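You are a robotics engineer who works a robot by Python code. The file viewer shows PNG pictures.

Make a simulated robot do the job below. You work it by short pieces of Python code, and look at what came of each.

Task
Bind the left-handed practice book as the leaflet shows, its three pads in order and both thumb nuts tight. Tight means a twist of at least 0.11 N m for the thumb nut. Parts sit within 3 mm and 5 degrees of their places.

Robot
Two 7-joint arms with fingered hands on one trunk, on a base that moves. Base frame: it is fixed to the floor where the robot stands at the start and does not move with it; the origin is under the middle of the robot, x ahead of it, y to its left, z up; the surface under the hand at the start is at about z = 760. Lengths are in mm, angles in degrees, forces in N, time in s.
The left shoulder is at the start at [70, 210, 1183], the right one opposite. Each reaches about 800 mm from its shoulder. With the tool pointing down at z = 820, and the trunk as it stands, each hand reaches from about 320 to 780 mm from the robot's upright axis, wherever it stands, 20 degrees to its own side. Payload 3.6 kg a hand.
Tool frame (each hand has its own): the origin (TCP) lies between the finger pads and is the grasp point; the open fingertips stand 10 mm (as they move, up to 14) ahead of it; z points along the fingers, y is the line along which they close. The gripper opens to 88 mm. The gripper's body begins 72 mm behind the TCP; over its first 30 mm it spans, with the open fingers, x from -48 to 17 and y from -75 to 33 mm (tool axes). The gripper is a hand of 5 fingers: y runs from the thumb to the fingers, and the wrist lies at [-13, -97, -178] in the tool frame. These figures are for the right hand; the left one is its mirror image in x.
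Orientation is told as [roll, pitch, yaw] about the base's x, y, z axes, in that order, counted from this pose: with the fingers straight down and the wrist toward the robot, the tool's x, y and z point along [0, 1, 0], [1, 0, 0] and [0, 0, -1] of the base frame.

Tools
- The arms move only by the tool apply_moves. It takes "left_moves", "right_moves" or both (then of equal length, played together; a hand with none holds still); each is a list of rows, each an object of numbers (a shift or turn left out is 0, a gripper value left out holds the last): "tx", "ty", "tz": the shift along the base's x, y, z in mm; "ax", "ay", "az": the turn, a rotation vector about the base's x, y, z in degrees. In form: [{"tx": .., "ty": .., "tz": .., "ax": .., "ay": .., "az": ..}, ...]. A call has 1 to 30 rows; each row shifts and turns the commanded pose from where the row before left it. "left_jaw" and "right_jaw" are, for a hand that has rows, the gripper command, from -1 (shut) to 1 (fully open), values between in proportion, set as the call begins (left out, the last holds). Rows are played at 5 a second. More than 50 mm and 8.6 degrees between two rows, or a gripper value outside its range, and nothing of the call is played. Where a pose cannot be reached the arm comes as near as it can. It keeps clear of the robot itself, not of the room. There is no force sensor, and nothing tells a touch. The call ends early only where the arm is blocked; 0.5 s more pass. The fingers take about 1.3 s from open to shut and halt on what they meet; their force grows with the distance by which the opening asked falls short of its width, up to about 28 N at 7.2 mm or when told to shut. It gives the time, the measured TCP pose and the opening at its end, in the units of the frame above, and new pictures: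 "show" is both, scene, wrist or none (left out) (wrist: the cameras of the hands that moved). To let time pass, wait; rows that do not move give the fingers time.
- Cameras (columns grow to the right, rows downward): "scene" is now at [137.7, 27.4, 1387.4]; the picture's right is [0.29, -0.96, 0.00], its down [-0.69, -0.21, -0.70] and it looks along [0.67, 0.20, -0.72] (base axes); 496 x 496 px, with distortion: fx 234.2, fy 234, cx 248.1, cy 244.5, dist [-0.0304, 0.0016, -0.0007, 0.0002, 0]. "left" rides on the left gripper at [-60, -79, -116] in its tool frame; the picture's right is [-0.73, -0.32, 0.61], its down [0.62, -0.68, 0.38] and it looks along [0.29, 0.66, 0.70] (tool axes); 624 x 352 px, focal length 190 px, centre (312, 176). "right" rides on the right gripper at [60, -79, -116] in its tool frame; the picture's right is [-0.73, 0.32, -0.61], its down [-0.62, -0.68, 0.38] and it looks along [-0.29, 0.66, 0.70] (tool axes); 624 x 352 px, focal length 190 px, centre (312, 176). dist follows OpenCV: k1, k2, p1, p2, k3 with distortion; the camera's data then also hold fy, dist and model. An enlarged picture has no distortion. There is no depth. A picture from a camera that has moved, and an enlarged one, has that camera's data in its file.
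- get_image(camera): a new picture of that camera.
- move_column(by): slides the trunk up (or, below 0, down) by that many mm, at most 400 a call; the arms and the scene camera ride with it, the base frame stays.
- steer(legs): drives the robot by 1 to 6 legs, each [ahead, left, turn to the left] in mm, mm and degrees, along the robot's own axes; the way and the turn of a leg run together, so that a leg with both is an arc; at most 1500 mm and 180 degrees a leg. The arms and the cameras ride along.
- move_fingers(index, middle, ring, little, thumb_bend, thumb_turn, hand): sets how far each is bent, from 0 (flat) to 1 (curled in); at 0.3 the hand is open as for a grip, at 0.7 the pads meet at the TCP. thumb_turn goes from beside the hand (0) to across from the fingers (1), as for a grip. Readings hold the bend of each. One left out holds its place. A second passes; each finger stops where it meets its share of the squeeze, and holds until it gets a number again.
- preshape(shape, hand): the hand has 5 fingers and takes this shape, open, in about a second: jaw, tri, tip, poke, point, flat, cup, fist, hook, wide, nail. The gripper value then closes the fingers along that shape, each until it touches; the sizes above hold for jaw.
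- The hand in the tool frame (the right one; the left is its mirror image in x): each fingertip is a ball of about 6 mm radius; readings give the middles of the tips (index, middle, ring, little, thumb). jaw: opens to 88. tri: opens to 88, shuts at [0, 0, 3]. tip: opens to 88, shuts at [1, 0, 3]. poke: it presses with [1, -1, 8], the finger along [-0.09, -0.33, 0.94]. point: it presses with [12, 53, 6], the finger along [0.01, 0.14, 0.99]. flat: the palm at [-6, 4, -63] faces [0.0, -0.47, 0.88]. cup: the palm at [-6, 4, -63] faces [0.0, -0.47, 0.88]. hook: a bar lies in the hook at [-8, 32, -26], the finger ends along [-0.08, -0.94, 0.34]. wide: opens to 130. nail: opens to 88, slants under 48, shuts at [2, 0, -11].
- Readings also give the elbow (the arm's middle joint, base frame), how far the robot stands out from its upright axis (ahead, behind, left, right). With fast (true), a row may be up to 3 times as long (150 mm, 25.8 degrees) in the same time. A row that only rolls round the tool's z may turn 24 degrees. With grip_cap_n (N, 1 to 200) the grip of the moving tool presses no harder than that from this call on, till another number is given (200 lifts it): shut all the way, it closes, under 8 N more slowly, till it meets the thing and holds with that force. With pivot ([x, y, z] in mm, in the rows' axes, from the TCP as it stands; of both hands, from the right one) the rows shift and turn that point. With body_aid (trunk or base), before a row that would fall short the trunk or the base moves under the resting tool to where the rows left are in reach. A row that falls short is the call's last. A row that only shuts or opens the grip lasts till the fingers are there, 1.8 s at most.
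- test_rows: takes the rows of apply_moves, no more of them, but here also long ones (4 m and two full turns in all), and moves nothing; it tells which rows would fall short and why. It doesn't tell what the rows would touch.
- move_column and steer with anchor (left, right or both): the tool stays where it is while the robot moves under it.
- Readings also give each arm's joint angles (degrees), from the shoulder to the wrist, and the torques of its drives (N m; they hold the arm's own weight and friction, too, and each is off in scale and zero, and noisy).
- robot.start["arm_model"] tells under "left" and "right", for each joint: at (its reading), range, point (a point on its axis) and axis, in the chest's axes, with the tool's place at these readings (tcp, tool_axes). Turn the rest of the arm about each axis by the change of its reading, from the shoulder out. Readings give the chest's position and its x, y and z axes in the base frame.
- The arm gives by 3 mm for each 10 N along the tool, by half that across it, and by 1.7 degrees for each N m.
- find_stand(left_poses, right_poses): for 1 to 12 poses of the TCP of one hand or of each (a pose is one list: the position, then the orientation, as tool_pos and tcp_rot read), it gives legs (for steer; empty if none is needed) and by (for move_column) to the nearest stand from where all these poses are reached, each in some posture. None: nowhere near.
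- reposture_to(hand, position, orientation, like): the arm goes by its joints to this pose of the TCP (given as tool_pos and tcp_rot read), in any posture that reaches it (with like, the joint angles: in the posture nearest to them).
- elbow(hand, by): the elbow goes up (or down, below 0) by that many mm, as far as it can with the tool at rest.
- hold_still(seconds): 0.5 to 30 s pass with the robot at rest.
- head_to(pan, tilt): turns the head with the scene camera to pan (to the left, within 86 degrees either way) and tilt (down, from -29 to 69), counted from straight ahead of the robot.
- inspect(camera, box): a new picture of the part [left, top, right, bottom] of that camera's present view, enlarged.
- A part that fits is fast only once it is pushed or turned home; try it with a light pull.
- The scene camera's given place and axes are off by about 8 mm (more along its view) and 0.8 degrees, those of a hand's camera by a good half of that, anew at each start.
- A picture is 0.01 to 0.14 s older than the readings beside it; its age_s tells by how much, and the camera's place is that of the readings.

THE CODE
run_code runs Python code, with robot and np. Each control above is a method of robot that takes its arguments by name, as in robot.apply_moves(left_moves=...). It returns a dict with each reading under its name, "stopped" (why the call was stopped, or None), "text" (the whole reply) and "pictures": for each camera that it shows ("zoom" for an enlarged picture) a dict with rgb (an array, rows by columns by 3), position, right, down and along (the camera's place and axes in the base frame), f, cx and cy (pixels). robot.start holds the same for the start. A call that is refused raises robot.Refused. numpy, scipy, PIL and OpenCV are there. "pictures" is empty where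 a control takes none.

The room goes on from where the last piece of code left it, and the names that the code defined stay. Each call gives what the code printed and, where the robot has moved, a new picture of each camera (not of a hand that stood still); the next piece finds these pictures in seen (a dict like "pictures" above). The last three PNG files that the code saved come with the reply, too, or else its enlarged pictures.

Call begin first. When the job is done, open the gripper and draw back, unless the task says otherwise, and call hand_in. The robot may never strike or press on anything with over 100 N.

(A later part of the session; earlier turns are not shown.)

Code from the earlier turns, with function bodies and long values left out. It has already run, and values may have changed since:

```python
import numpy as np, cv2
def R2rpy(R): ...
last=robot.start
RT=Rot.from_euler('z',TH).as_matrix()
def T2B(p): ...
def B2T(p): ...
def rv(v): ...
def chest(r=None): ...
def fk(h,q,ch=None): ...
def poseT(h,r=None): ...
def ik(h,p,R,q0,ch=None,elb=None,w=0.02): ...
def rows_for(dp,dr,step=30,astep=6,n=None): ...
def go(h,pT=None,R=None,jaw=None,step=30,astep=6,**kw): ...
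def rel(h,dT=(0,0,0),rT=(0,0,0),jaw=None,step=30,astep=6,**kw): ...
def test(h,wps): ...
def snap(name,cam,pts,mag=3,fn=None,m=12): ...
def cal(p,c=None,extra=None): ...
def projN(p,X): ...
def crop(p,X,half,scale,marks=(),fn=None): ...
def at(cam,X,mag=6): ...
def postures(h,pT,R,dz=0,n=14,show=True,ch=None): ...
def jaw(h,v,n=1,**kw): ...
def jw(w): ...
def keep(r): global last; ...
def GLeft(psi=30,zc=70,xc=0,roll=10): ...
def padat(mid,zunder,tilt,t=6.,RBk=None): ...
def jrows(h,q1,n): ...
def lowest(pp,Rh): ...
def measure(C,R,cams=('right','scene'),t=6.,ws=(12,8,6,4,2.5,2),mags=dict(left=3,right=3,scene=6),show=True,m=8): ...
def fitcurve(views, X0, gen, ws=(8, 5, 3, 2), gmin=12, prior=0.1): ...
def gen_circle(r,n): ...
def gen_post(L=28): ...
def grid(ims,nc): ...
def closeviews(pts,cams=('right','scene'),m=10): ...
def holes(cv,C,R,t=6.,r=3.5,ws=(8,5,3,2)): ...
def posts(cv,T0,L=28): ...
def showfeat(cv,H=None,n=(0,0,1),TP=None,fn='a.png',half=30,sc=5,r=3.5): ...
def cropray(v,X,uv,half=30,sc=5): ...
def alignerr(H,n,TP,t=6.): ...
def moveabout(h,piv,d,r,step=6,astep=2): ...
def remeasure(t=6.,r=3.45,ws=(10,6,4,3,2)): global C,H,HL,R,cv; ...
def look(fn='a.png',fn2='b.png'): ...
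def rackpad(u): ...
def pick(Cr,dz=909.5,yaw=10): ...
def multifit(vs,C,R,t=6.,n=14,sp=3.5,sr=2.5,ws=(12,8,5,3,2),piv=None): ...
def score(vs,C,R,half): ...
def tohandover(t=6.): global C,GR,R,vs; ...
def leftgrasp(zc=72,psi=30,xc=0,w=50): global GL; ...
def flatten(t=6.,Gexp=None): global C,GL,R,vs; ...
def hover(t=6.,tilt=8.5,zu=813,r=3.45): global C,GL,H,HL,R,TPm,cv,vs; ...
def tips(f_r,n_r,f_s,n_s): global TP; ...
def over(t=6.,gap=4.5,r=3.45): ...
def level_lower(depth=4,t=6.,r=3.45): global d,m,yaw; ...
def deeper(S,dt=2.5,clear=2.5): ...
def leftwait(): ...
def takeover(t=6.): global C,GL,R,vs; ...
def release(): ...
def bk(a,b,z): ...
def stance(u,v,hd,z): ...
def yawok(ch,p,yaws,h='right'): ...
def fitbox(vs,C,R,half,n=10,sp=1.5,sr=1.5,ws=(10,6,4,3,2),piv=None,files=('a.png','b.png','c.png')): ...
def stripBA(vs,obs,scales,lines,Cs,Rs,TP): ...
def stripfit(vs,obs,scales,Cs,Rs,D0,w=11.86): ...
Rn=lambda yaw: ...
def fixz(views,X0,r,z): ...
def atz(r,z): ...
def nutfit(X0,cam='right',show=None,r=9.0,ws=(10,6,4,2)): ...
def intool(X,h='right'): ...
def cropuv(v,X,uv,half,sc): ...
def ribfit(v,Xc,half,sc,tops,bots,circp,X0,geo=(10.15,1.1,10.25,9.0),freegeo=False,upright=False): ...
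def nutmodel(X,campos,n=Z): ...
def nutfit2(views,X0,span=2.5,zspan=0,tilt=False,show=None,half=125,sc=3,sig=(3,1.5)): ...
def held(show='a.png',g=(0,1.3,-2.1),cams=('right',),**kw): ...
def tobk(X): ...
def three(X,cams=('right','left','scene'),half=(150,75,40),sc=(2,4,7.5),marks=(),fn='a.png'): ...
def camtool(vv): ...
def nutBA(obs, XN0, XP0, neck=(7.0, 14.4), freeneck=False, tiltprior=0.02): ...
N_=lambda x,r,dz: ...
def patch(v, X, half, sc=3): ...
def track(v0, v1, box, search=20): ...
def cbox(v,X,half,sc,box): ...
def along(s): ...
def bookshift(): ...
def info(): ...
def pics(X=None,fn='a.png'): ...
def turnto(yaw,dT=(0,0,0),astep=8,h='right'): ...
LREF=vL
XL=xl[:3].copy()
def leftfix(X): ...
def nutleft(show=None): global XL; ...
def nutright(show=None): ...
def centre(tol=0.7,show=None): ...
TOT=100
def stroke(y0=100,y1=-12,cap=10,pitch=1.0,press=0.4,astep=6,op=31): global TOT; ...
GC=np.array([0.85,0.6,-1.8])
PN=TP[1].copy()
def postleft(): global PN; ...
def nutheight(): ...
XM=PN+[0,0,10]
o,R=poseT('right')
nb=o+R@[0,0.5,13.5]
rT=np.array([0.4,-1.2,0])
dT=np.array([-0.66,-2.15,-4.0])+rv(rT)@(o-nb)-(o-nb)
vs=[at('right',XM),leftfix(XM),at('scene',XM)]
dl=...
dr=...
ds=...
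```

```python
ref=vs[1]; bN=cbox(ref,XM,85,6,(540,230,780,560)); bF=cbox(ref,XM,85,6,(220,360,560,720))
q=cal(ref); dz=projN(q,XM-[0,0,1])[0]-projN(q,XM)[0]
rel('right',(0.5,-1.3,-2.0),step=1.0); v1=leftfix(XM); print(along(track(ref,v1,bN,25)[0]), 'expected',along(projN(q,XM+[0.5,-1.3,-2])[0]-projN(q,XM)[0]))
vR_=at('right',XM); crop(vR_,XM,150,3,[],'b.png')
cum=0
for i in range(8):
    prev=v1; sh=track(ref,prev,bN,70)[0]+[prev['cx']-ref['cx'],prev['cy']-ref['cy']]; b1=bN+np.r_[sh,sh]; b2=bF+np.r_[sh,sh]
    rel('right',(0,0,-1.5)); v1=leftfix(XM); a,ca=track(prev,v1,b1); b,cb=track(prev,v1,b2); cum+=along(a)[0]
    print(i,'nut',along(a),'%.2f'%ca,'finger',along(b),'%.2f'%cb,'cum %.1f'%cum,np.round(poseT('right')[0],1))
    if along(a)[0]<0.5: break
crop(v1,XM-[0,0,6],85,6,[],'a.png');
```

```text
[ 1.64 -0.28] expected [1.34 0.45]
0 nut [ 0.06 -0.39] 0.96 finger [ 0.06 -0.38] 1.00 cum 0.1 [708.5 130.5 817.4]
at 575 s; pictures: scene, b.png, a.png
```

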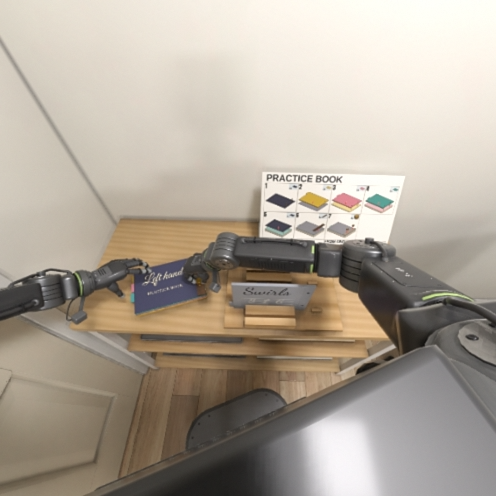

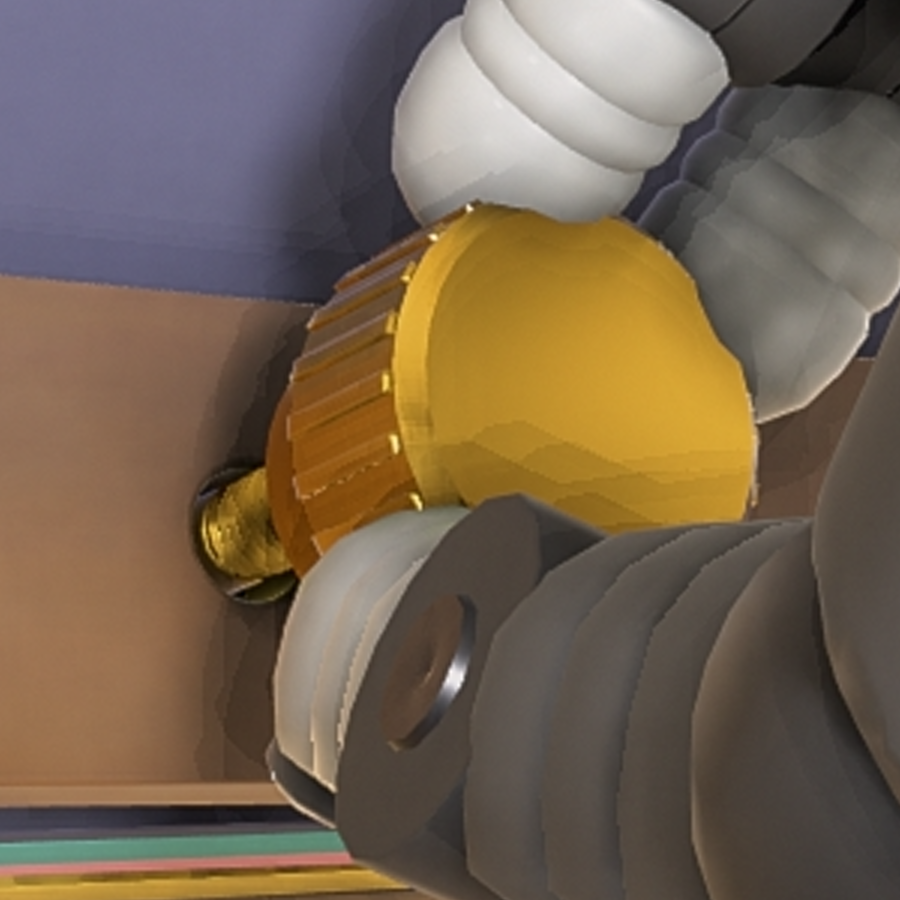

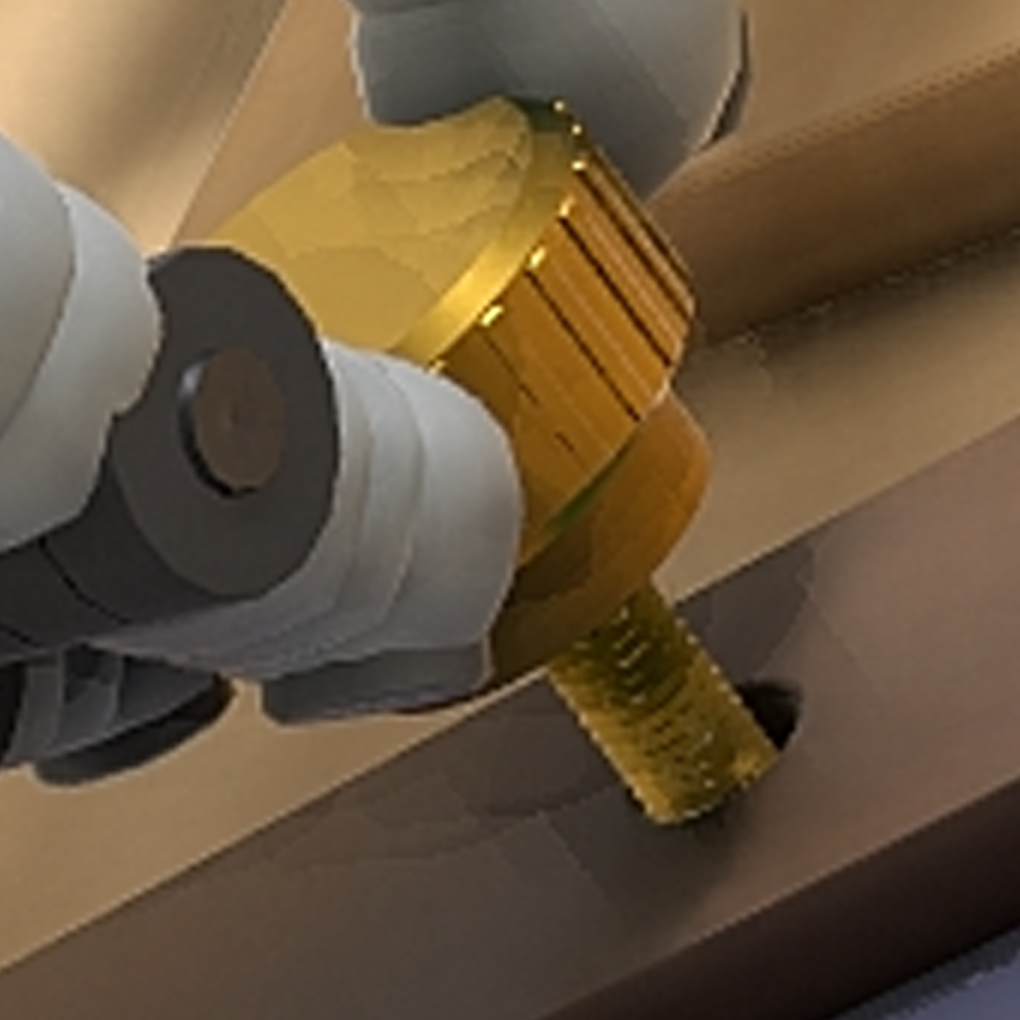

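```python
stall=0
for i in range(9):
    prev=v1; sh=track(ref,prev,bN,70)[0]+[prev['cx']-ref['cx'],prev['cy']-ref['cy']]; b1=bN+np.r_[sh,sh]; b2=bF+np.r_[sh,sh]
    rel('right',(-0.5 if i==0 else 0,0,-1.3)); v1=leftfix(XM); a,ca=track(prev,v1,b1); b,cb=track(prev,v1,b2); cum+=along(a)[0]
    print(i,'nut',along(a),'%.2f'%ca,'finger',along(b),'%.2f'%cb,'cum %.1f'%cum,np.round(poseT('right')[0],1))
    if along(a)[0]<0.4: break
crop(v1,XM-[0,0,6],85,6,[],'a.png'); crop(at('right',XM),XM,150,3,[],'b.png');
```

```text
0 nut [2.15 1.41] 0.87 finger [2.41 1.44] 0.96 cum 2.2 [708.6 131.8 815.7]
1 nut [0.49 0.26] 0.93 finger [0.48 0.14] 0.97 cum 2.7 [708.4 131.9 815.5]
2 nut [3.09 0.18] 0.89 finger [2.96 0.26] 0.98 cum 5.8 [706.8 131.4 814.2]
3 nut [ 2.1 -0. ] 0.92 finger [2.21 0.1 ] 0.98 cum 7.9 [707.3 131.9 811.6]
4 nut [ 0.82 -0.22] 0.86 finger [ 0.98 -0.26] 0.96 cum 8.7 [707.2 132.  810.1]
5 nut [ 0.21 -0.1 ] 0.95 finger [ 0.78 -0.03] 0.96 cum 8.9 [709.1 131.3 809.8]
at 578 s; pictures: scene, right, a.png, b.png
```

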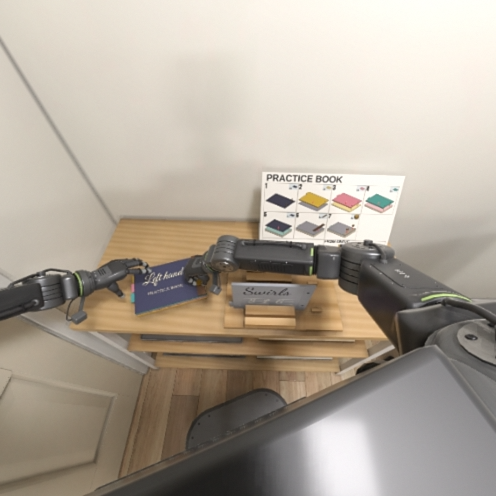

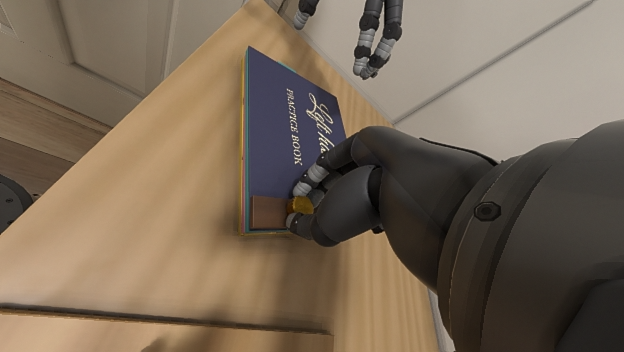

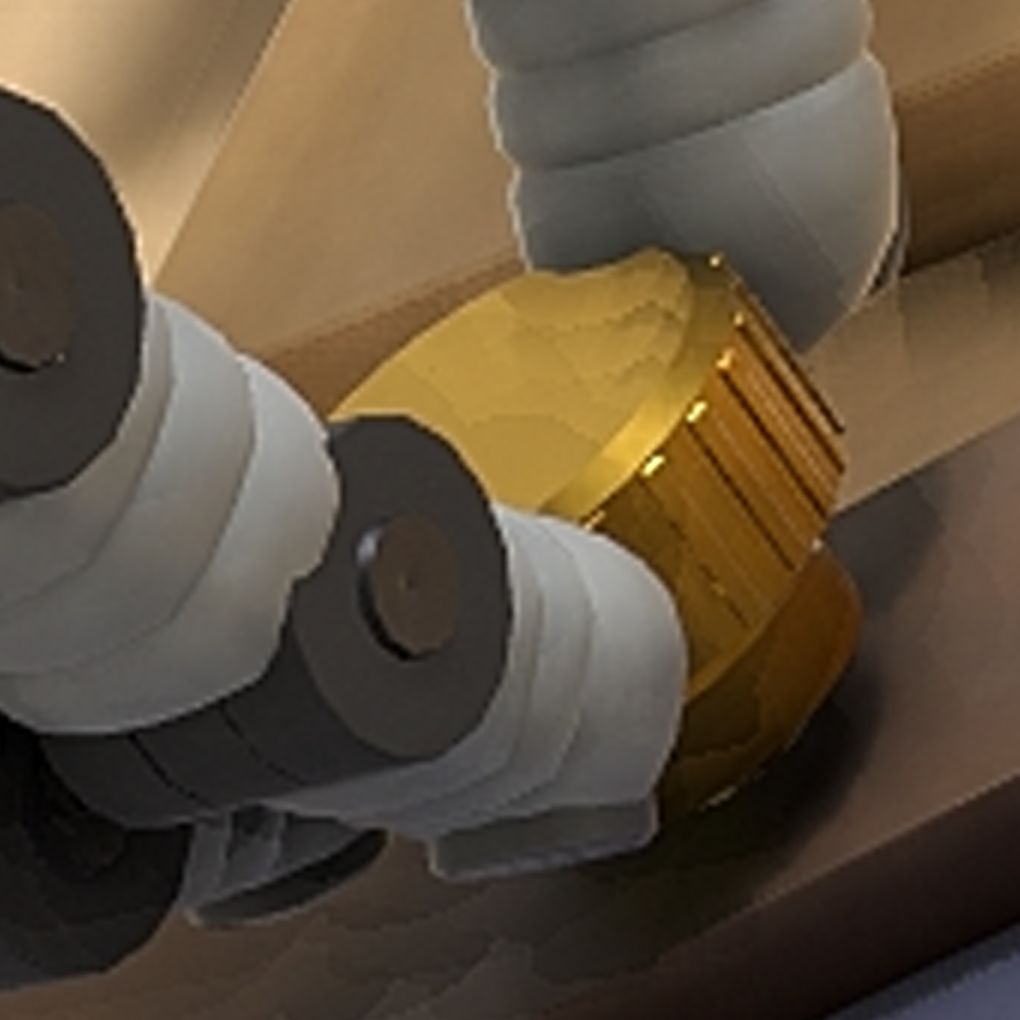

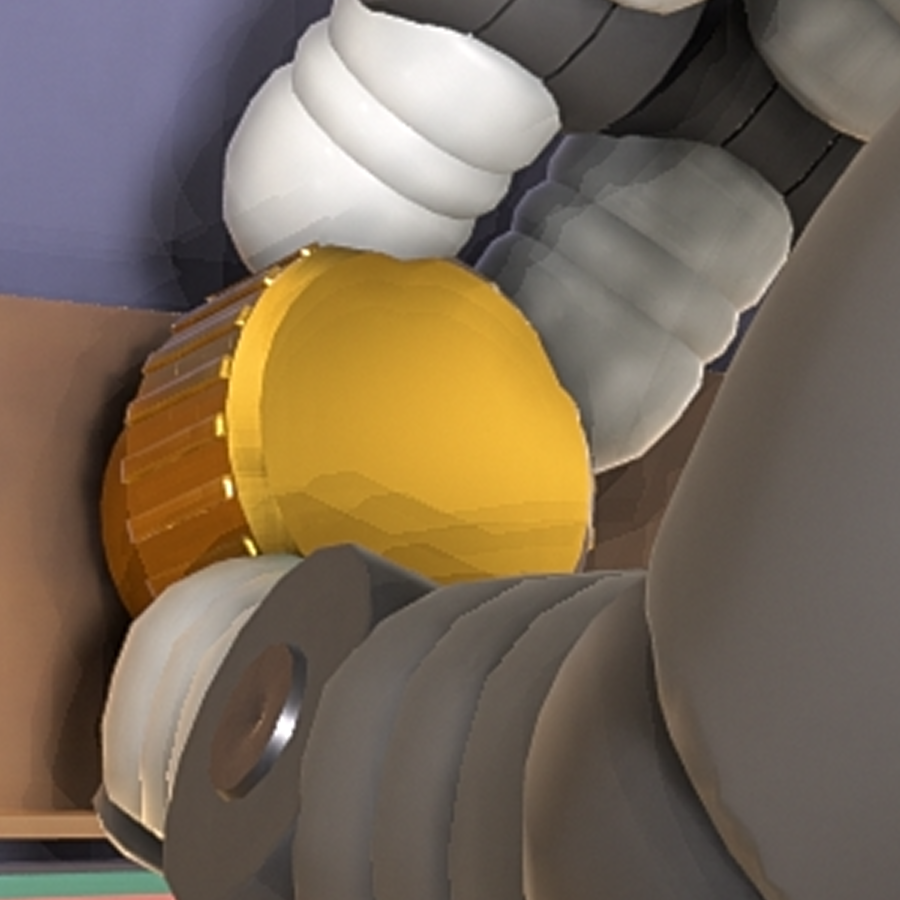

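```python
for yw in (-70,-90,-105):
    r=robot.test_rows(right_moves=rows_for(np.zeros(3),np.array([0,0,yw]),astep=6)); print(yw,r['text'].split('\n')[0])
XW=PN+[0,0,-2]
rel('right',(0,0,-0.3),(0,0,-45),astep=4); info(); vs=pics(fn='a.png')
rel('right',(0,0,-0.2),(0,0,-30),astep=4); info(); vs=pics(fn='b.png')
```

```text
-70 every row is in reach
-90 every row is in reach
-105 every row is in reach
tcp [709.  131.8 809.9] [-0.8 -1.1 30. ] w 14.4 q [ 31.  19. -63.  94.   4. -70.  56.] tq [9.85, -0.95, 3.02, 4.23, -0.27, 0.02, 0.1] el [ 564. -212. 1000.]
tcp [708.7 132.4 810.1] [-0.8 -0.8 -0. ] w 13.2 q [ 13.  -6. -35.  87. -29. -81.  57.] tq [7.73, -3.83, 0.66, 4.79, -0.59, -0.15, -0.04] el [ 450. -124.  958.]
at 583 s; pictures: scene, right, a.png, b.png
```

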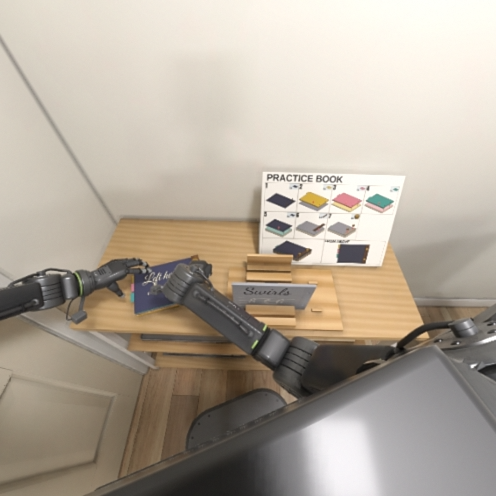

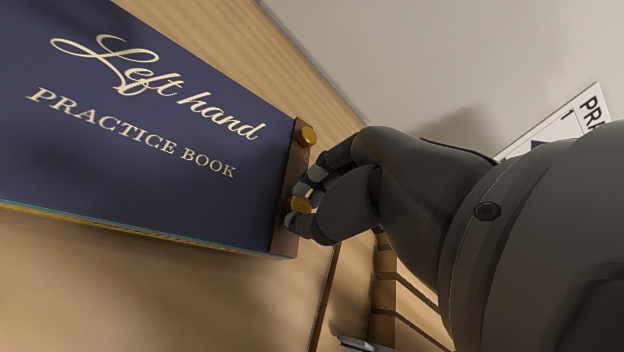

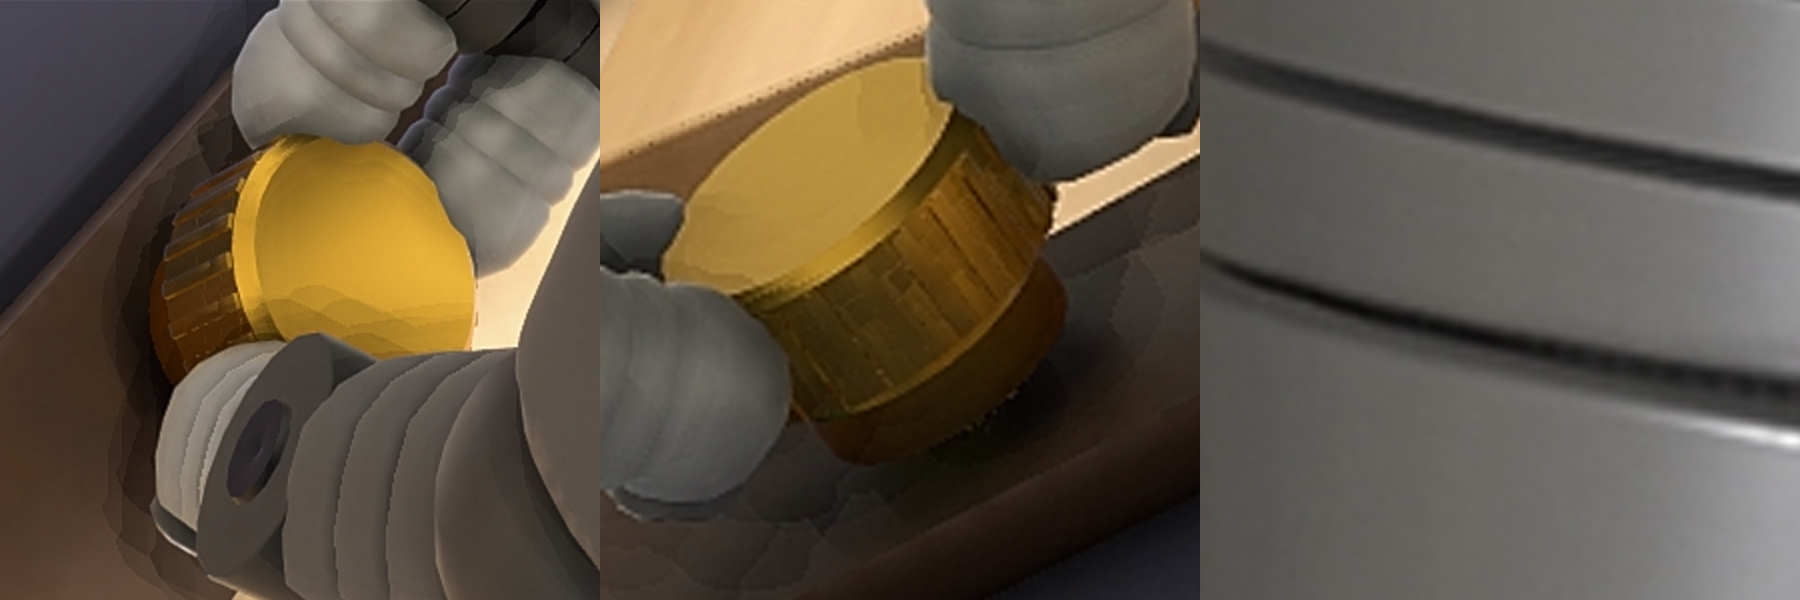

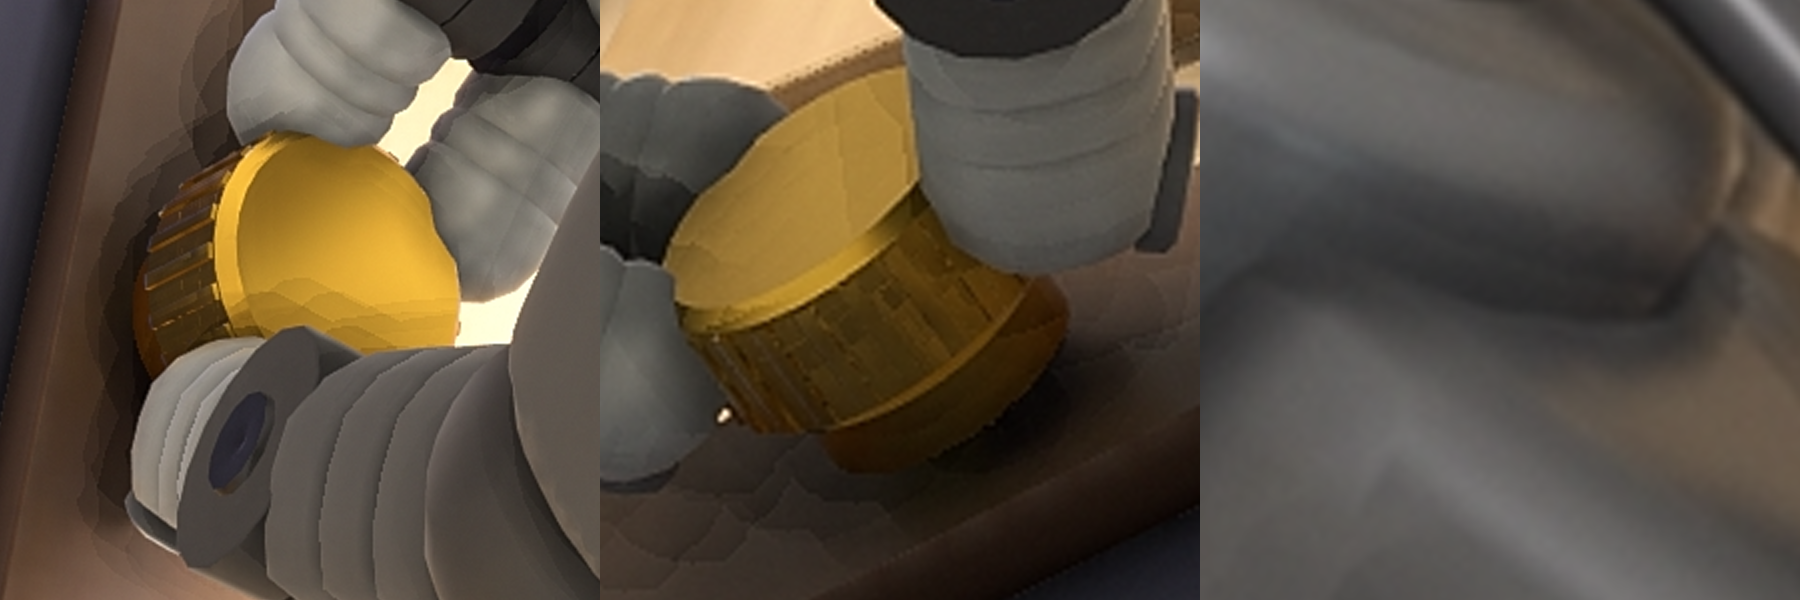

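```python
jaw('right',jw(32),n=3)
rel('right',(0,0,30),step=10); info()
test('right',[(np.array([735,140,900.]),Rn(20)),(np.array([750,140,910.]),Rn(70))])
go('right',np.array([735,140,900.]),Rn(20),step=15,astep=4); info()
go('right',np.array([750,140,910.]),Rn(70),step=15,astep=5); info()
_=postures('right',np.array([709,132,809.]),Rn(78))
```

```text
!! right hand out of reach, approached as far as the arm can: row 1 (row 1: the arm would meet the robot's body; short by 4.0 mm and 0.0 degrees)
tcp [707.1 131.8 816.3] [-0.9 -0.9 -0.2] w 30.8 q [ 12.  -8. -33.  88. -31. -81.  55.] tq [9.08, -4.87, -0.28, 5.45, -0.41, 0.28, 0.05] el [ 443. -122.  959.]
right hand would fall short: row 1, 2 (row 1: the arm would meet the robot's body; short by 69.0 mm and 16.0 degrees; another posture of the arm reaches the last pose; with body_aid the robot looks for a place from which the rows are in reach)
right fingertips at the last pose, as now bent (base frame): [[689.0, 339.0, 906.0], [704.0, 337.0, 905.0], [715.0, 308.0, 955.0], [725.0, 306.0, 961.0], [693.0, 293.0, 906.0]]
!! right hand out of reach, approached as far as the arm can: row 2 (row 2: the arm would meet the robot's body; short by 11.0 mm and 2.0 degrees)
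tcp [713.  133.6 835.1] [-0.9 -0.7  4.2] w 30.8 q [ 13.  -8. -32.  91. -28. -81.  48.] tq [8.89, -5.24, -1.0, 5.24, -0.38, 0.29, 0.0] el [ 442. -118.  960.]
tcp [751.5 139.7 906.7] [-0.1  0.  70.2] w 30.8 q [ 36.  18. -41.  93.  41. -71.  -6.] tq [13.24, 0.39, 3.34, 4.45, 0.07, 0.46, 0.13] el [ 586. -207. 1017.]
  m   9 [  15.   -2.  -17.   86. -154.   72.  140.] [ 475. -149.  959.]
  m  10 [ 16.   0. -20.  86.  28. -71. -38.] [ 481. -157.  960.]
  m   1 [ 13. -22.   6.  86.   9. -79. -61.] [427. -66. 976.]
  m  21 [ 26.  16. -42.  86.  41. -60. -20.] [ 545. -213.  986.]
  m  21 [ 26.  17. -43.  86.  41. -60. -20.] [ 546. -214.  987.]
  m  30 [ 35.  24. -59.  86.  47. -51. -10.] [ 586. -233. 1018.]
  m  30 [ 35.  24. -59.  86.  47. -51.  -9.] [ 587. -233. 1019.]
  m  31 [ 37.  25. -61.  86.  48. -50.  -8.] [ 591. -234. 1023.]
  m  35 [ 43.  27. -70.  86.  51. -46.  -3.] [ 610. -238. 1044.]
  m  40 [ 48.  28. -79.  86.  53. -41.   2.] [ 626. -238. 1063.]
  m  15 [  69.   27. -110.   86. -125.   25. -157.] [ 669. -215. 1136.]
  m  18 [  81.   21. -129.   86. -135.   15. -132.] [ 683. -180. 1185.]
  m   9 [  87.   16. -138.   86.   27.  -10.   75.] [ 684. -157. 1207.]
at 590 s; pictures: scene, right
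```

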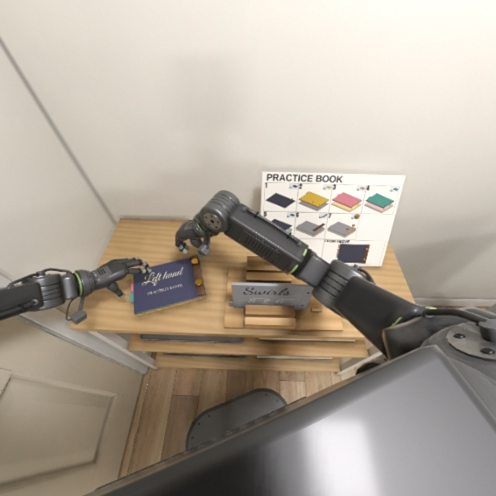

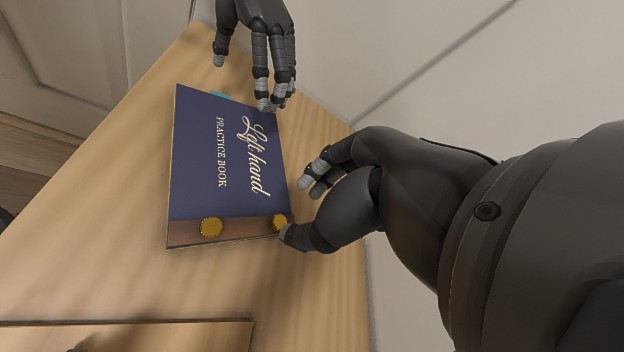

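```python
r=keep(robot.elbow(hand='right',by=190)); info()
snap('n','scene',np.array([[640,50,770],[640,-190,770],[660,50,920],[660,-190,920],[590,-250,770]]),6,'c.png')
vR_=snap('y','right',np.array([PN+[0,0,8],XL,bk(105,-74,770),bk(105,74,770)]),5,'b.png')
XLfar=XL.copy(); XL=np.array([708.6,133.0,809.0]); print(nutleft('a.png'))
```

```text
tcp [752.2 139.7 907.9] [ 0.2  0.2 70.3] w 30.9 q [  85.   29. -113.   92.   64.  -30.   31.] tq [14.67, -0.01, 5.25, 1.04, -0.06, 0.41, 0.06] el [ 688. -218. 1214.]
(array([708.648, 133.035, 809.077]), np.float64(0.6223609581239642))
at 592 s; pictures: scene, c.png, b.png, a.png
```

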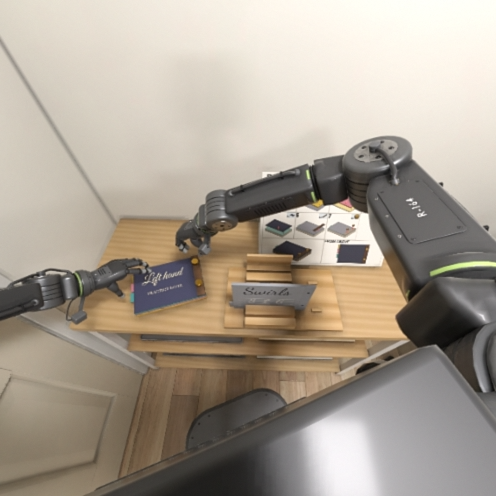

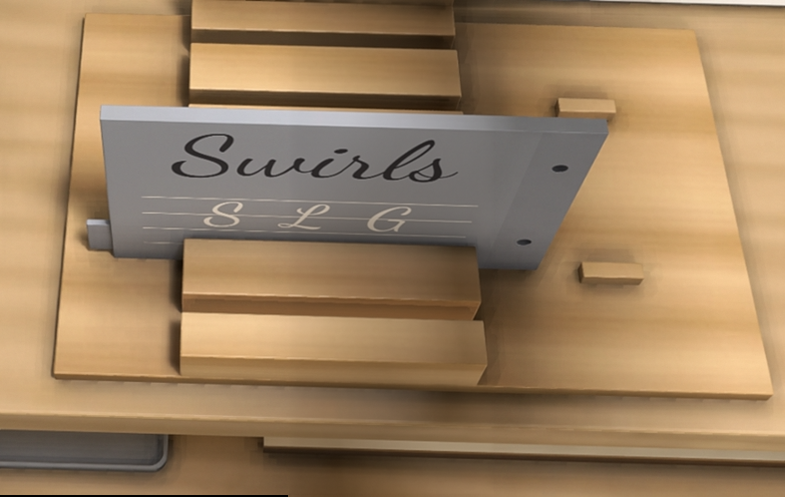

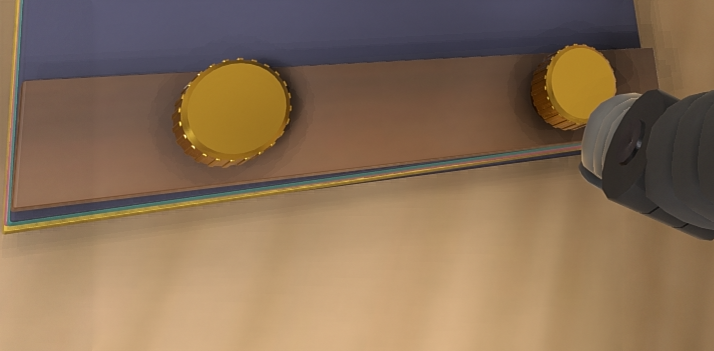

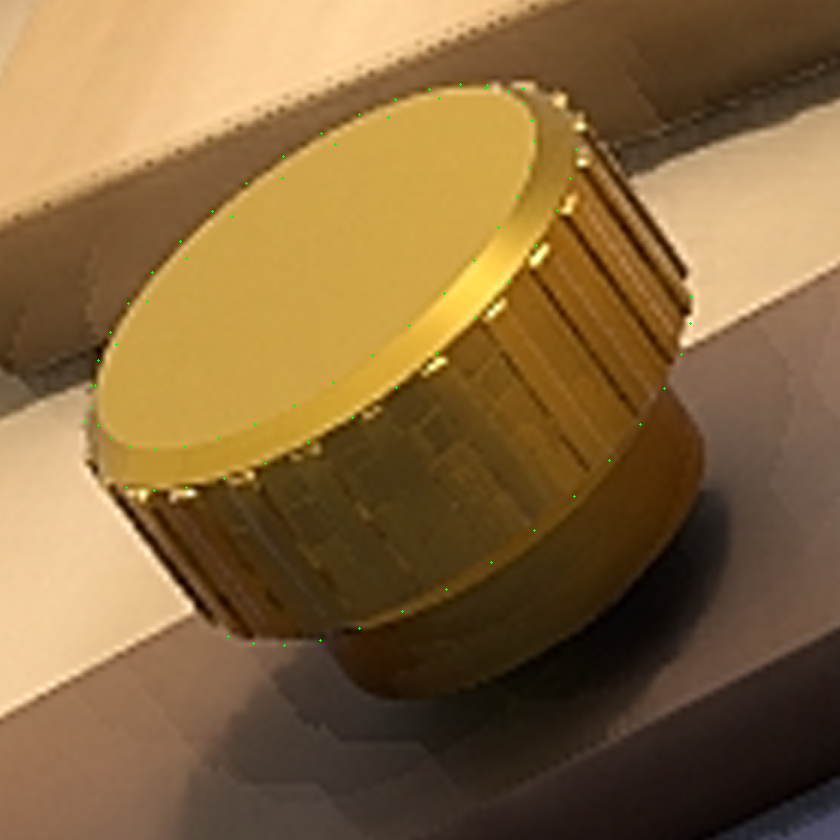

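```python
XL_near=XL.copy(); ZFAR=807.17
def bothleft(show=None):
    global XL,XLfar,XL_near
    XL=XLfar.copy(); XLfar,s1=nutleft(); XL=XL_near.copy(); XL_near,s2=nutleft(show)
    return s1,s2
def solveh(Xknown,z,Xother):
    from scipy.optimize import brentq
    o=cal(LREF)['position']; p=o+(Xknown-o)*(z-o[2])/(Xknown[2]-o[2]); d=Xother-o
    t=brentq(lambda t: np.linalg.norm((o+t*d-p)[:2])-80,0.9,1.08); return np.round(o+t*d,2),np.round(p,2)
print(bothleft(),XLfar,XL_near,solveh(XLfar,ZFAR,XL_near))
go('right',np.array([709,132,850.]),Rn(70),step=15); info()
go('right',np.array([709,132,818.]),Rn(70),step=8); info()
v=at('right',XL_near); o,R=camtool(v); x,s=nutfit2(v,XL_near,span=4,zspan=2); g=(x[:3]-o)@R; print(g,s)
rel('right',R@(g-GC),step=3); print(centre(show='a.png')); info()
for yw in (-82,-95,-105):
    r=robot.test_rows(right_moves=rows_for(np.zeros(3),np.array([0,0,yw]),astep=6)); print(yw,r['text'].split('\n')[0])
for yw in (60,45,30,15,0,-15,-30):
    turnto(yw); info()
    if last['right_joint angles'][5]<-72: break
```

```text
(np.float64(0.4751934512767402), np.float64(0.609629949968675)) [785.769 156.369 806.229] [708.645 133.033 809.075] (array([707.5 , 134.6 , 810.03]), array([784.09, 157.71, 807.17]))
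tcp [708.  131.1 850.8] [ 0.2  0.2 69.8] w 30.9 q [  74.   30. -110.   96.   45.  -33.   43.] tq [12.69, 0.85, 4.89, 2.07, -0.22, 0.23, 0.01] el [ 674. -226. 1163.]
tcp [710.1 132.7 818. ] [-0.1 -0.4 69.8] w 30.9 q [  70.   28. -111.   91.   40.  -29.   45.] tq [12.77, 0.97, 5.09, 1.77, -0.19, 0.3, 0.1] el [ 670. -221. 1143.]
[2.706 2.571 6.197] 0.7135965932329168
(array([-0.2,  0. , -0.8]), np.float64(0.73))
tcp [708.5 133.6 808.5] [-0.1 -0.4 69.8] w 30.9 q [  69.   27. -111.   89.   39.  -29.   45.] tq [14.03, -0.08, 5.15, 0.82, -0.14, 0.28, 0.02] el [ 667. -215. 1136.]
-82 every row is in reach
-95 every row is in reach
-105 every row is in reach
tcp [708.2 134.3 810.6] [ 0.   0.  60.4] w 30.9 q [  65.   28. -105.   91.   32.  -38.   55.] tq [12.74, 0.82, 5.1, 2.62, -0.18, 0.2, 0.04] el [ 663. -220. 1122.]
tcp [708.3 134.6 810.3] [ 0.1  0.2 44.7] w 30.9 q [  60.   26. -100.   93.   23.  -52.   70.] tq [12.26, -0.27, 4.94, 2.56, -0.33, 0.11, 0.02] el [ 648. -216. 1101.]
tcp [708.  134.4 809.2] [-0.2  0.  30. ] w 30.9 q [ 56.  23. -96.  93.  18. -64.  82.] tq [12.51, -0.55, 4.23, 2.56, -0.41, 0.08, 0.08] el [ 642. -204. 1084.]
tcp [708.4 133.4 809.8] [-0.3 -0.1 15. ] w 30.9 q [ 54.  19. -93.  91.  16. -76.  92.] tq [12.04, -1.33, 4.42, 2.71, -0.37, -0.03, 0.02] el [ 630. -184. 1072.]
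at 600 s; pictures: scene, right, a.png
```

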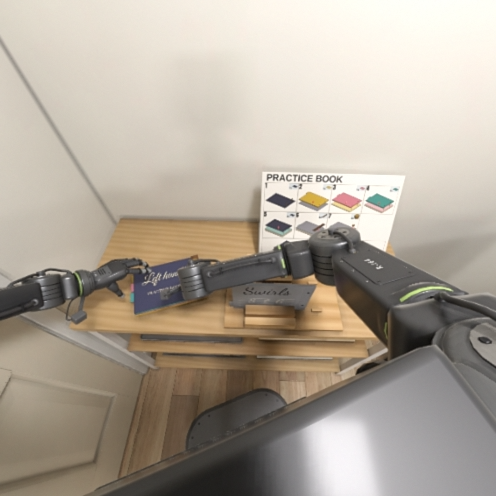

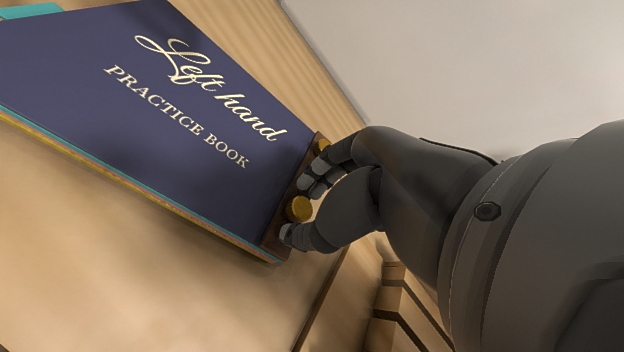

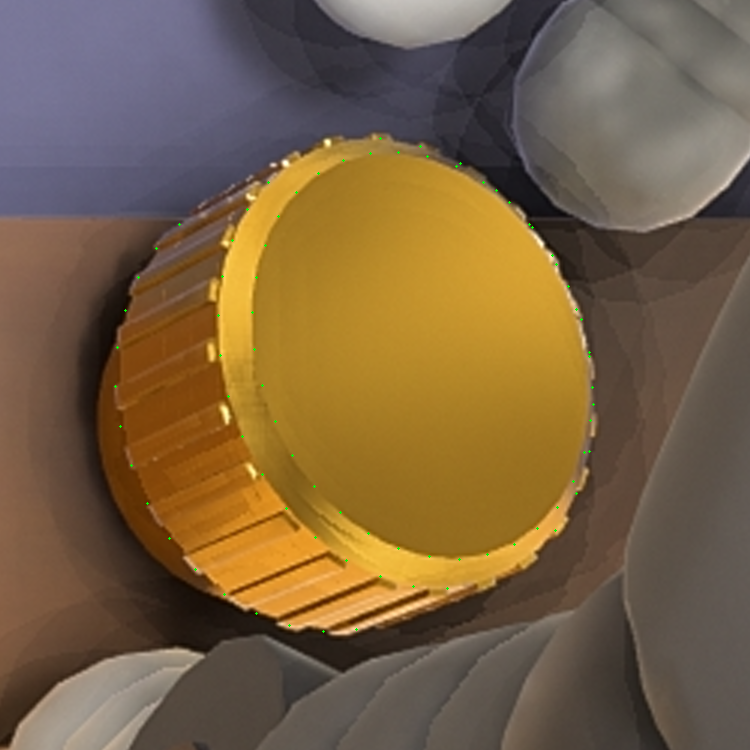

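```python
q0=np.array(last['right_joint angles']); cp,cR=chest()
for dz_ in (0,50,90):
  for P_,ys_ in ((np.array([709,133,808.]),(78,30,-10,-30)),(np.array([785,157,807.]),(100,-12))):
    for ez in (1130,1200,1260):
        out=[]
        for yw in ys_:
            qq,e=ik('right',T2B(P_),RT@Rn(yw),np.array([75,20,-115,85,30,-45,70.]),(cp+[0,0,dz_],cR),elb=T2B(np.array([670,-170,ez+dz_*0.6])))
            el=B2T(fk('right',qq,(cp+[0,0,dz_],cR))[2][3]); out.append('y%d e%.0f q2 %d q3 %d q4 %d q6 %d q7 %d ez %d'%(yw,e,qq[1],qq[2],qq[3],qq[5],qq[6],el[2]))
        print(dz_,P_[0],' | '.join(out))
```

```text
0 709.0 y78 e0 q2 24 q3 -120 q4 85 q6 -19 q7 33 ez 1163 | y30 e0 q2 20 q3 -113 q4 92 q6 -58 q7 95 ez 1132 | y-10 e0 q2 7 q3 -117 q4 82 q6 -79 q7 127 ez 1139 | y-30 e0 q2 -2 q3 -127 q4 73 q6 -79 q7 144 ez 1166
0 709.0 y78 e0 q2 18 q3 -134 q4 85 q6 -11 q7 60 ez 1196 | y30 e0 q2 15 q3 -125 q4 92 q6 -54 q7 106 ez 1168 | y-10 e0 q2 6 q3 -119 q4 82 q6 -78 q7 129 ez 1145 | y-30 e0 q2 -2 q3 -127 q4 73 q6 -79 q7 144 ez 1166
0 709.0 y78 e0 q2 15 q3 -138 q4 85 q6 -10 q7 75 ez 1207 | y30 e0 q2 11 q3 -133 q4 92 q6 -50 q7 114 ez 1193 | y-10 e0 q2 2 q3 -127 q4 82 q6 -74 q7 134 ez 1170 | y-30 e0 q2 -2 q3 -127 q4 73 q6 -79 q7 144 ez 1166
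0 785.0 y100 e0 q2 13 q3 -84 q4 45 q6 -45 q7 -63 ez 1099 | y-12 e0 q2 3 q3 -102 q4 59 q6 -74 q7 109 ez 1111
0 785.0 y100 e0 q2 13 q3 -96 q4 45 q6 -41 q7 -65 ez 1115 | y-12 e0 q2 1 q3 -115 q4 59 q6 -69 q7 115 ez 1138
0 785.0 y100 e0 q2 12 q3 -105 q4 45 q6 -38 q7 -68 ez 1128 | y-12 e0 q2 -1 q3 -125 q4 59 q6 -65 q7 119 ez 1157
50 709.0 y78 e0 q2 18 q3 -126 q4 75 q6 -11 q7 41 ez 1190 | y30 e0 q2 16 q3 -115 q4 82 q6 -52 q7 98 ez 1156 | y-10 e0 q2 6 q3 -110 q4 72 q6 -77 q7 122 ez 1137 | y-30 e0 q2 -3 q3 -120 q4 62 q6 -79 q7 138 ez 1160
50 709.0 y78 e0 q2 15 q3 -133 q4 75 q6 -8 q7 64 ez 1206 | y30 e0 q2 12 q3 -126 q4 82 q6 -49 q7 108 ez 1184 | y-10 e0 q2 3 q3 -120 q4 72 q6 -73 q7 128 ez 1163 | y-30 e0 q2 -3 q3 -120 q4 62 q6 -79 q7 138 ez 1160
50 709.0 y78 e0 q2 14 q3 -136 q4 75 q6 -7 q7 76 ez 1211 | y30 e0 q2 8 q3 -134 q4 82 q6 -47 q7 115 ez 1203 | y-10 e0 q2 0 q3 -128 q4 72 q6 -69 q7 133 ez 1182 | y-30 e0 q2 -4 q3 -126 q4 62 q6 -77 q7 140 ez 1172
50 785.0 y100 e0 q2 0 q3 -133 q4 22 q6 40 q7 87 ez 1154 | y-12 e0 q2 -1 q3 -105 q4 46 q6 -66 q7 109 ez 1137
50 785.0 y100 e0 q2 -1 q3 -139 q4 23 q6 40 q7 85 ez 1156 | y-12 e0 q2 -3 q3 -116 q4 46 q6 -63 q7 113 ez 1153
50 785.0 y100 e1 q2 -1 q3 -143 q4 23 q6 40 q7 84 ez 1158 | y-12 e0 q2 -5 q3 -125 q4 46 q6 -60 q7 116 ez 1166
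90 709.0 y78 e0 q2 13 q3 -131 q4 66 q6 -5 q7 54 ez 1209 | y30 e0 q2 13 q3 -117 q4 73 q6 -48 q7 100 ez 1174 | y-10 e0 q2 2 q3 -111 q4 62 q6 -71 q7 122 ez 1157 | y-30 e0 q2 -4 q3 -108 q4 50 q6 -78 q7 131 ez 1153
90 709.0 y78 e0 q2 12 q3 -133 q4 66 q6 -4 q7 65 ez 1212 | y30 e0 q2 9 q3 -127 q4 73 q6 -45 q7 109 ez 1196 | y-10 e0 q2 0 q3 -121 q4 62 q6 -68 q7 127 ez 1176 | y-30 e0 q2 -6 q3 -118 q4 50 q6 -75 q7 135 ez 1168
90 709.0 y78 e0 q2 12 q3 -134 q4 66 q6 -4 q7 72 ez 1214 | y30 e0 q2 6 q3 -135 q4 73 q6 -43 q7 116 ez 1211 | y-10 e0 q2 -2 q3 -129 q4 62 q6 -65 q7 131 ez 1191 | y-30 e0 q2 -8 q3 -126 q4 50 q6 -72 q7 137 ez 1180
90 785.0 y100 e14 q2 -4 q3 -138 q4 11 q6 40 q7 81 ez 1161 | y-12 e0 q2 -10 q3 -106 q4 26 q6 -56 q7 105 ez 1157
90 785.0 y100 e14 q2 -4 q3 -138 q4 11 q6 40 q7 81 ez 1161 | y-12 e0 q2 -10 q3 -115 q4 26 q6 -54 q7 107 ez 1162
90 785.0 y100 e14 q2 -4 q3 -138 q4 11 q6 40 q7 81 ez 1161 | y-12 e0 q2 -11 q3 -122 q4 26 q6 -53 q7 109 ez 1166
at 600 s; pictures: none, as the robot has not moved
```

```python
turnto(35)
r=keep(robot.elbow(hand='right',by=100)); info()
for yw in (78,-8,78,-8,35):
    turnto(yw); info()
```

```text
tcp [707.6 136.  809.5] [ 0.2 -0.3 35.3] w 31.0 q [  83.   13. -132.   94.   26.  -49.  110.] tq [14.24, -0.35, 3.61, 0.31, -0.31, -0.15, 0.13] el [ 677. -140. 1194.]
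tcp [708.9 135.2 808.8] [ 0.1  0.3 77.9] w 31.0 q [  86.   16. -137.   86.   29.  -11.   71.] tq [14.5, 0.06, 3.56, 0.04, -0.11, 0.15, 0.13] el [ 685. -155. 1208.]
tcp [707.1 134.9 809.9] [-0.1 -0.2 -8.1] w 31.0 q [  70.    8. -115.   84.   37.  -82.  126.] tq [13.61, -0.44, 4.6, 1.25, -0.32, -0.28, 0.16] el [ 653. -115. 1131.]
tcp [708.6 135.2 809.9] [-0.   0.3 78.2] w 31.0 q [  86.   17. -137.   87.   32.  -11.   68.] tq [14.66, -0.01, 3.88, 0.07, -0.02, 0.18, 0.03] el [ 681. -161. 1206.]
tcp [708.1 135.2 809.5] [ 0.  -0.1 -7.9] w 31.0 q [  70.    8. -114.   84.   37.  -81.  126.] tq [14.03, -1.12, 4.53, 0.97, -0.42, -0.36, 0.08] el [ 652. -119. 1130.]
tcp [707.8 134.9 809.9] [-0.1 -0.1 35. ] w 31.0 q [  78.   17. -125.   93.   25.  -52.  103.] tq [13.48, 0.25, 4.74, 1.8, -0.34, -0.17, 0.12] el [ 675. -161. 1169.]
at 614 s; pictures: scene, right
```

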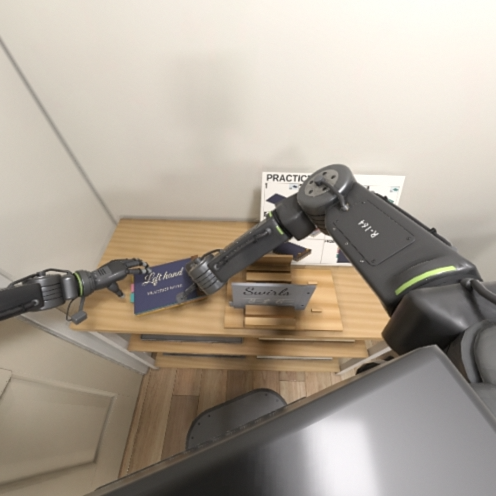

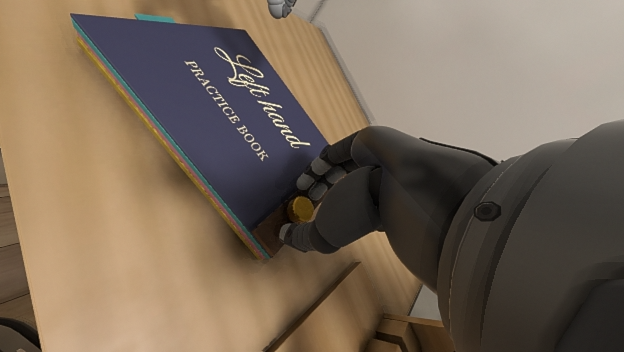

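```python
TOTF=TOT; TOTN=75
def stroke2(y0,y1,cap=10,press=0.4,astep=8,op=31):
    turnto(y0); d=centre()
    jaw('right',-1,n=3,grip_cap_n=cap); w=last['right_grip_width']
    r=rel('right',(0,0,-press-0.8*(y0-y1)/360),(0,0,y1-y0),astep=astep)
    yaw=R2rpy(poseT('right')[1]); w2=last['right_grip_width']; el=B2T(np.array(last['right_elbow']))[2]; q6=last['right_joint angles'][5]
    jaw('right',jw(op),n=2); rel('right',(0,0,press))
    print('cent',d,'w',w,w2,'end',np.round(yaw,1),'el %.0f q6 %.0f'%(el,q6),'t',last['time'])
    return el>1090 and d[1]>0.5 and not r.get('stopped')
def nearcheck(show='a.png'):
    turnto(30); s=bothleft(show); print('TOTN',TOTN,np.round(s,2),np.round(XLfar,2),np.round(XL_near,2),solveh(XLfar,ZFAR,XL_near))
for i in range(6):
    ok=stroke2(78,-4); TOTN+=82
    if i%3==2 or not ok: nearcheck()
    if not ok: break
info()
```

```text
cent (array([ 0.3, -0.5, -0.7]), np.float64(0.73)) w 12.5 11.1 end [ 0.1  0.  -4.2] el 1124 q6 -80 t 623.0
cent (array([ 0. ,  0.4, -0.1]), np.float64(0.73)) w 14.1 13.7 end [ 0.1  0.  -3.9] el 1129 q6 -80 t 632.8
cent (array([-0.8,  0.5, -0.7]), np.float64(0.72)) w 14.4 12.3 end [-0.2 -0.1 -3.9] el 1118 q6 -81 t 642.7
TOTN 321 [0.6  0.62] [786.31 157.05 806.1 ] [709.2  133.44 808.37] (array([707.86, 135.25, 809.48]), array([784.39, 158.58, 807.17]))
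cent (array([ 0.6,  0.8, -0.5]), np.float64(0.73)) w 14.6 14.2 end [ 0.   0.2 -4. ] el 1126 q6 -80 t 653.4
cent (array([ 0.4, -1. , -0.7]), np.float64(0.74)) w 12.2 11.6 end [ 0.  -0.2 -3.9] el 1122 q6 -81 t 663.3
cent (array([-1. , -0.3, -0.5]), np.float64(0.72)) w 13.8 12.3 end [-0.1  0.3 -4.1] el 1128 q6 -80 t 673.3
TOTN 567 [0.6  0.61] [786.   156.65 806.24] [708.87 133.2  807.99] (array([707.82, 134.62, 808.86]), array([784.34, 157.97, 807.17]))
tcp [708.8 134.5 806.9] [-0.2  0.  29.9] w 30.4 q [  75.   17. -121.   93.   26.  -57.  103.] tq [14.14, 0.14, 3.77, 1.59, -0.4, -0.05, 0.02] el [ 673. -161. 1157.]
at 675 s; pictures: scene, right, a.png
```

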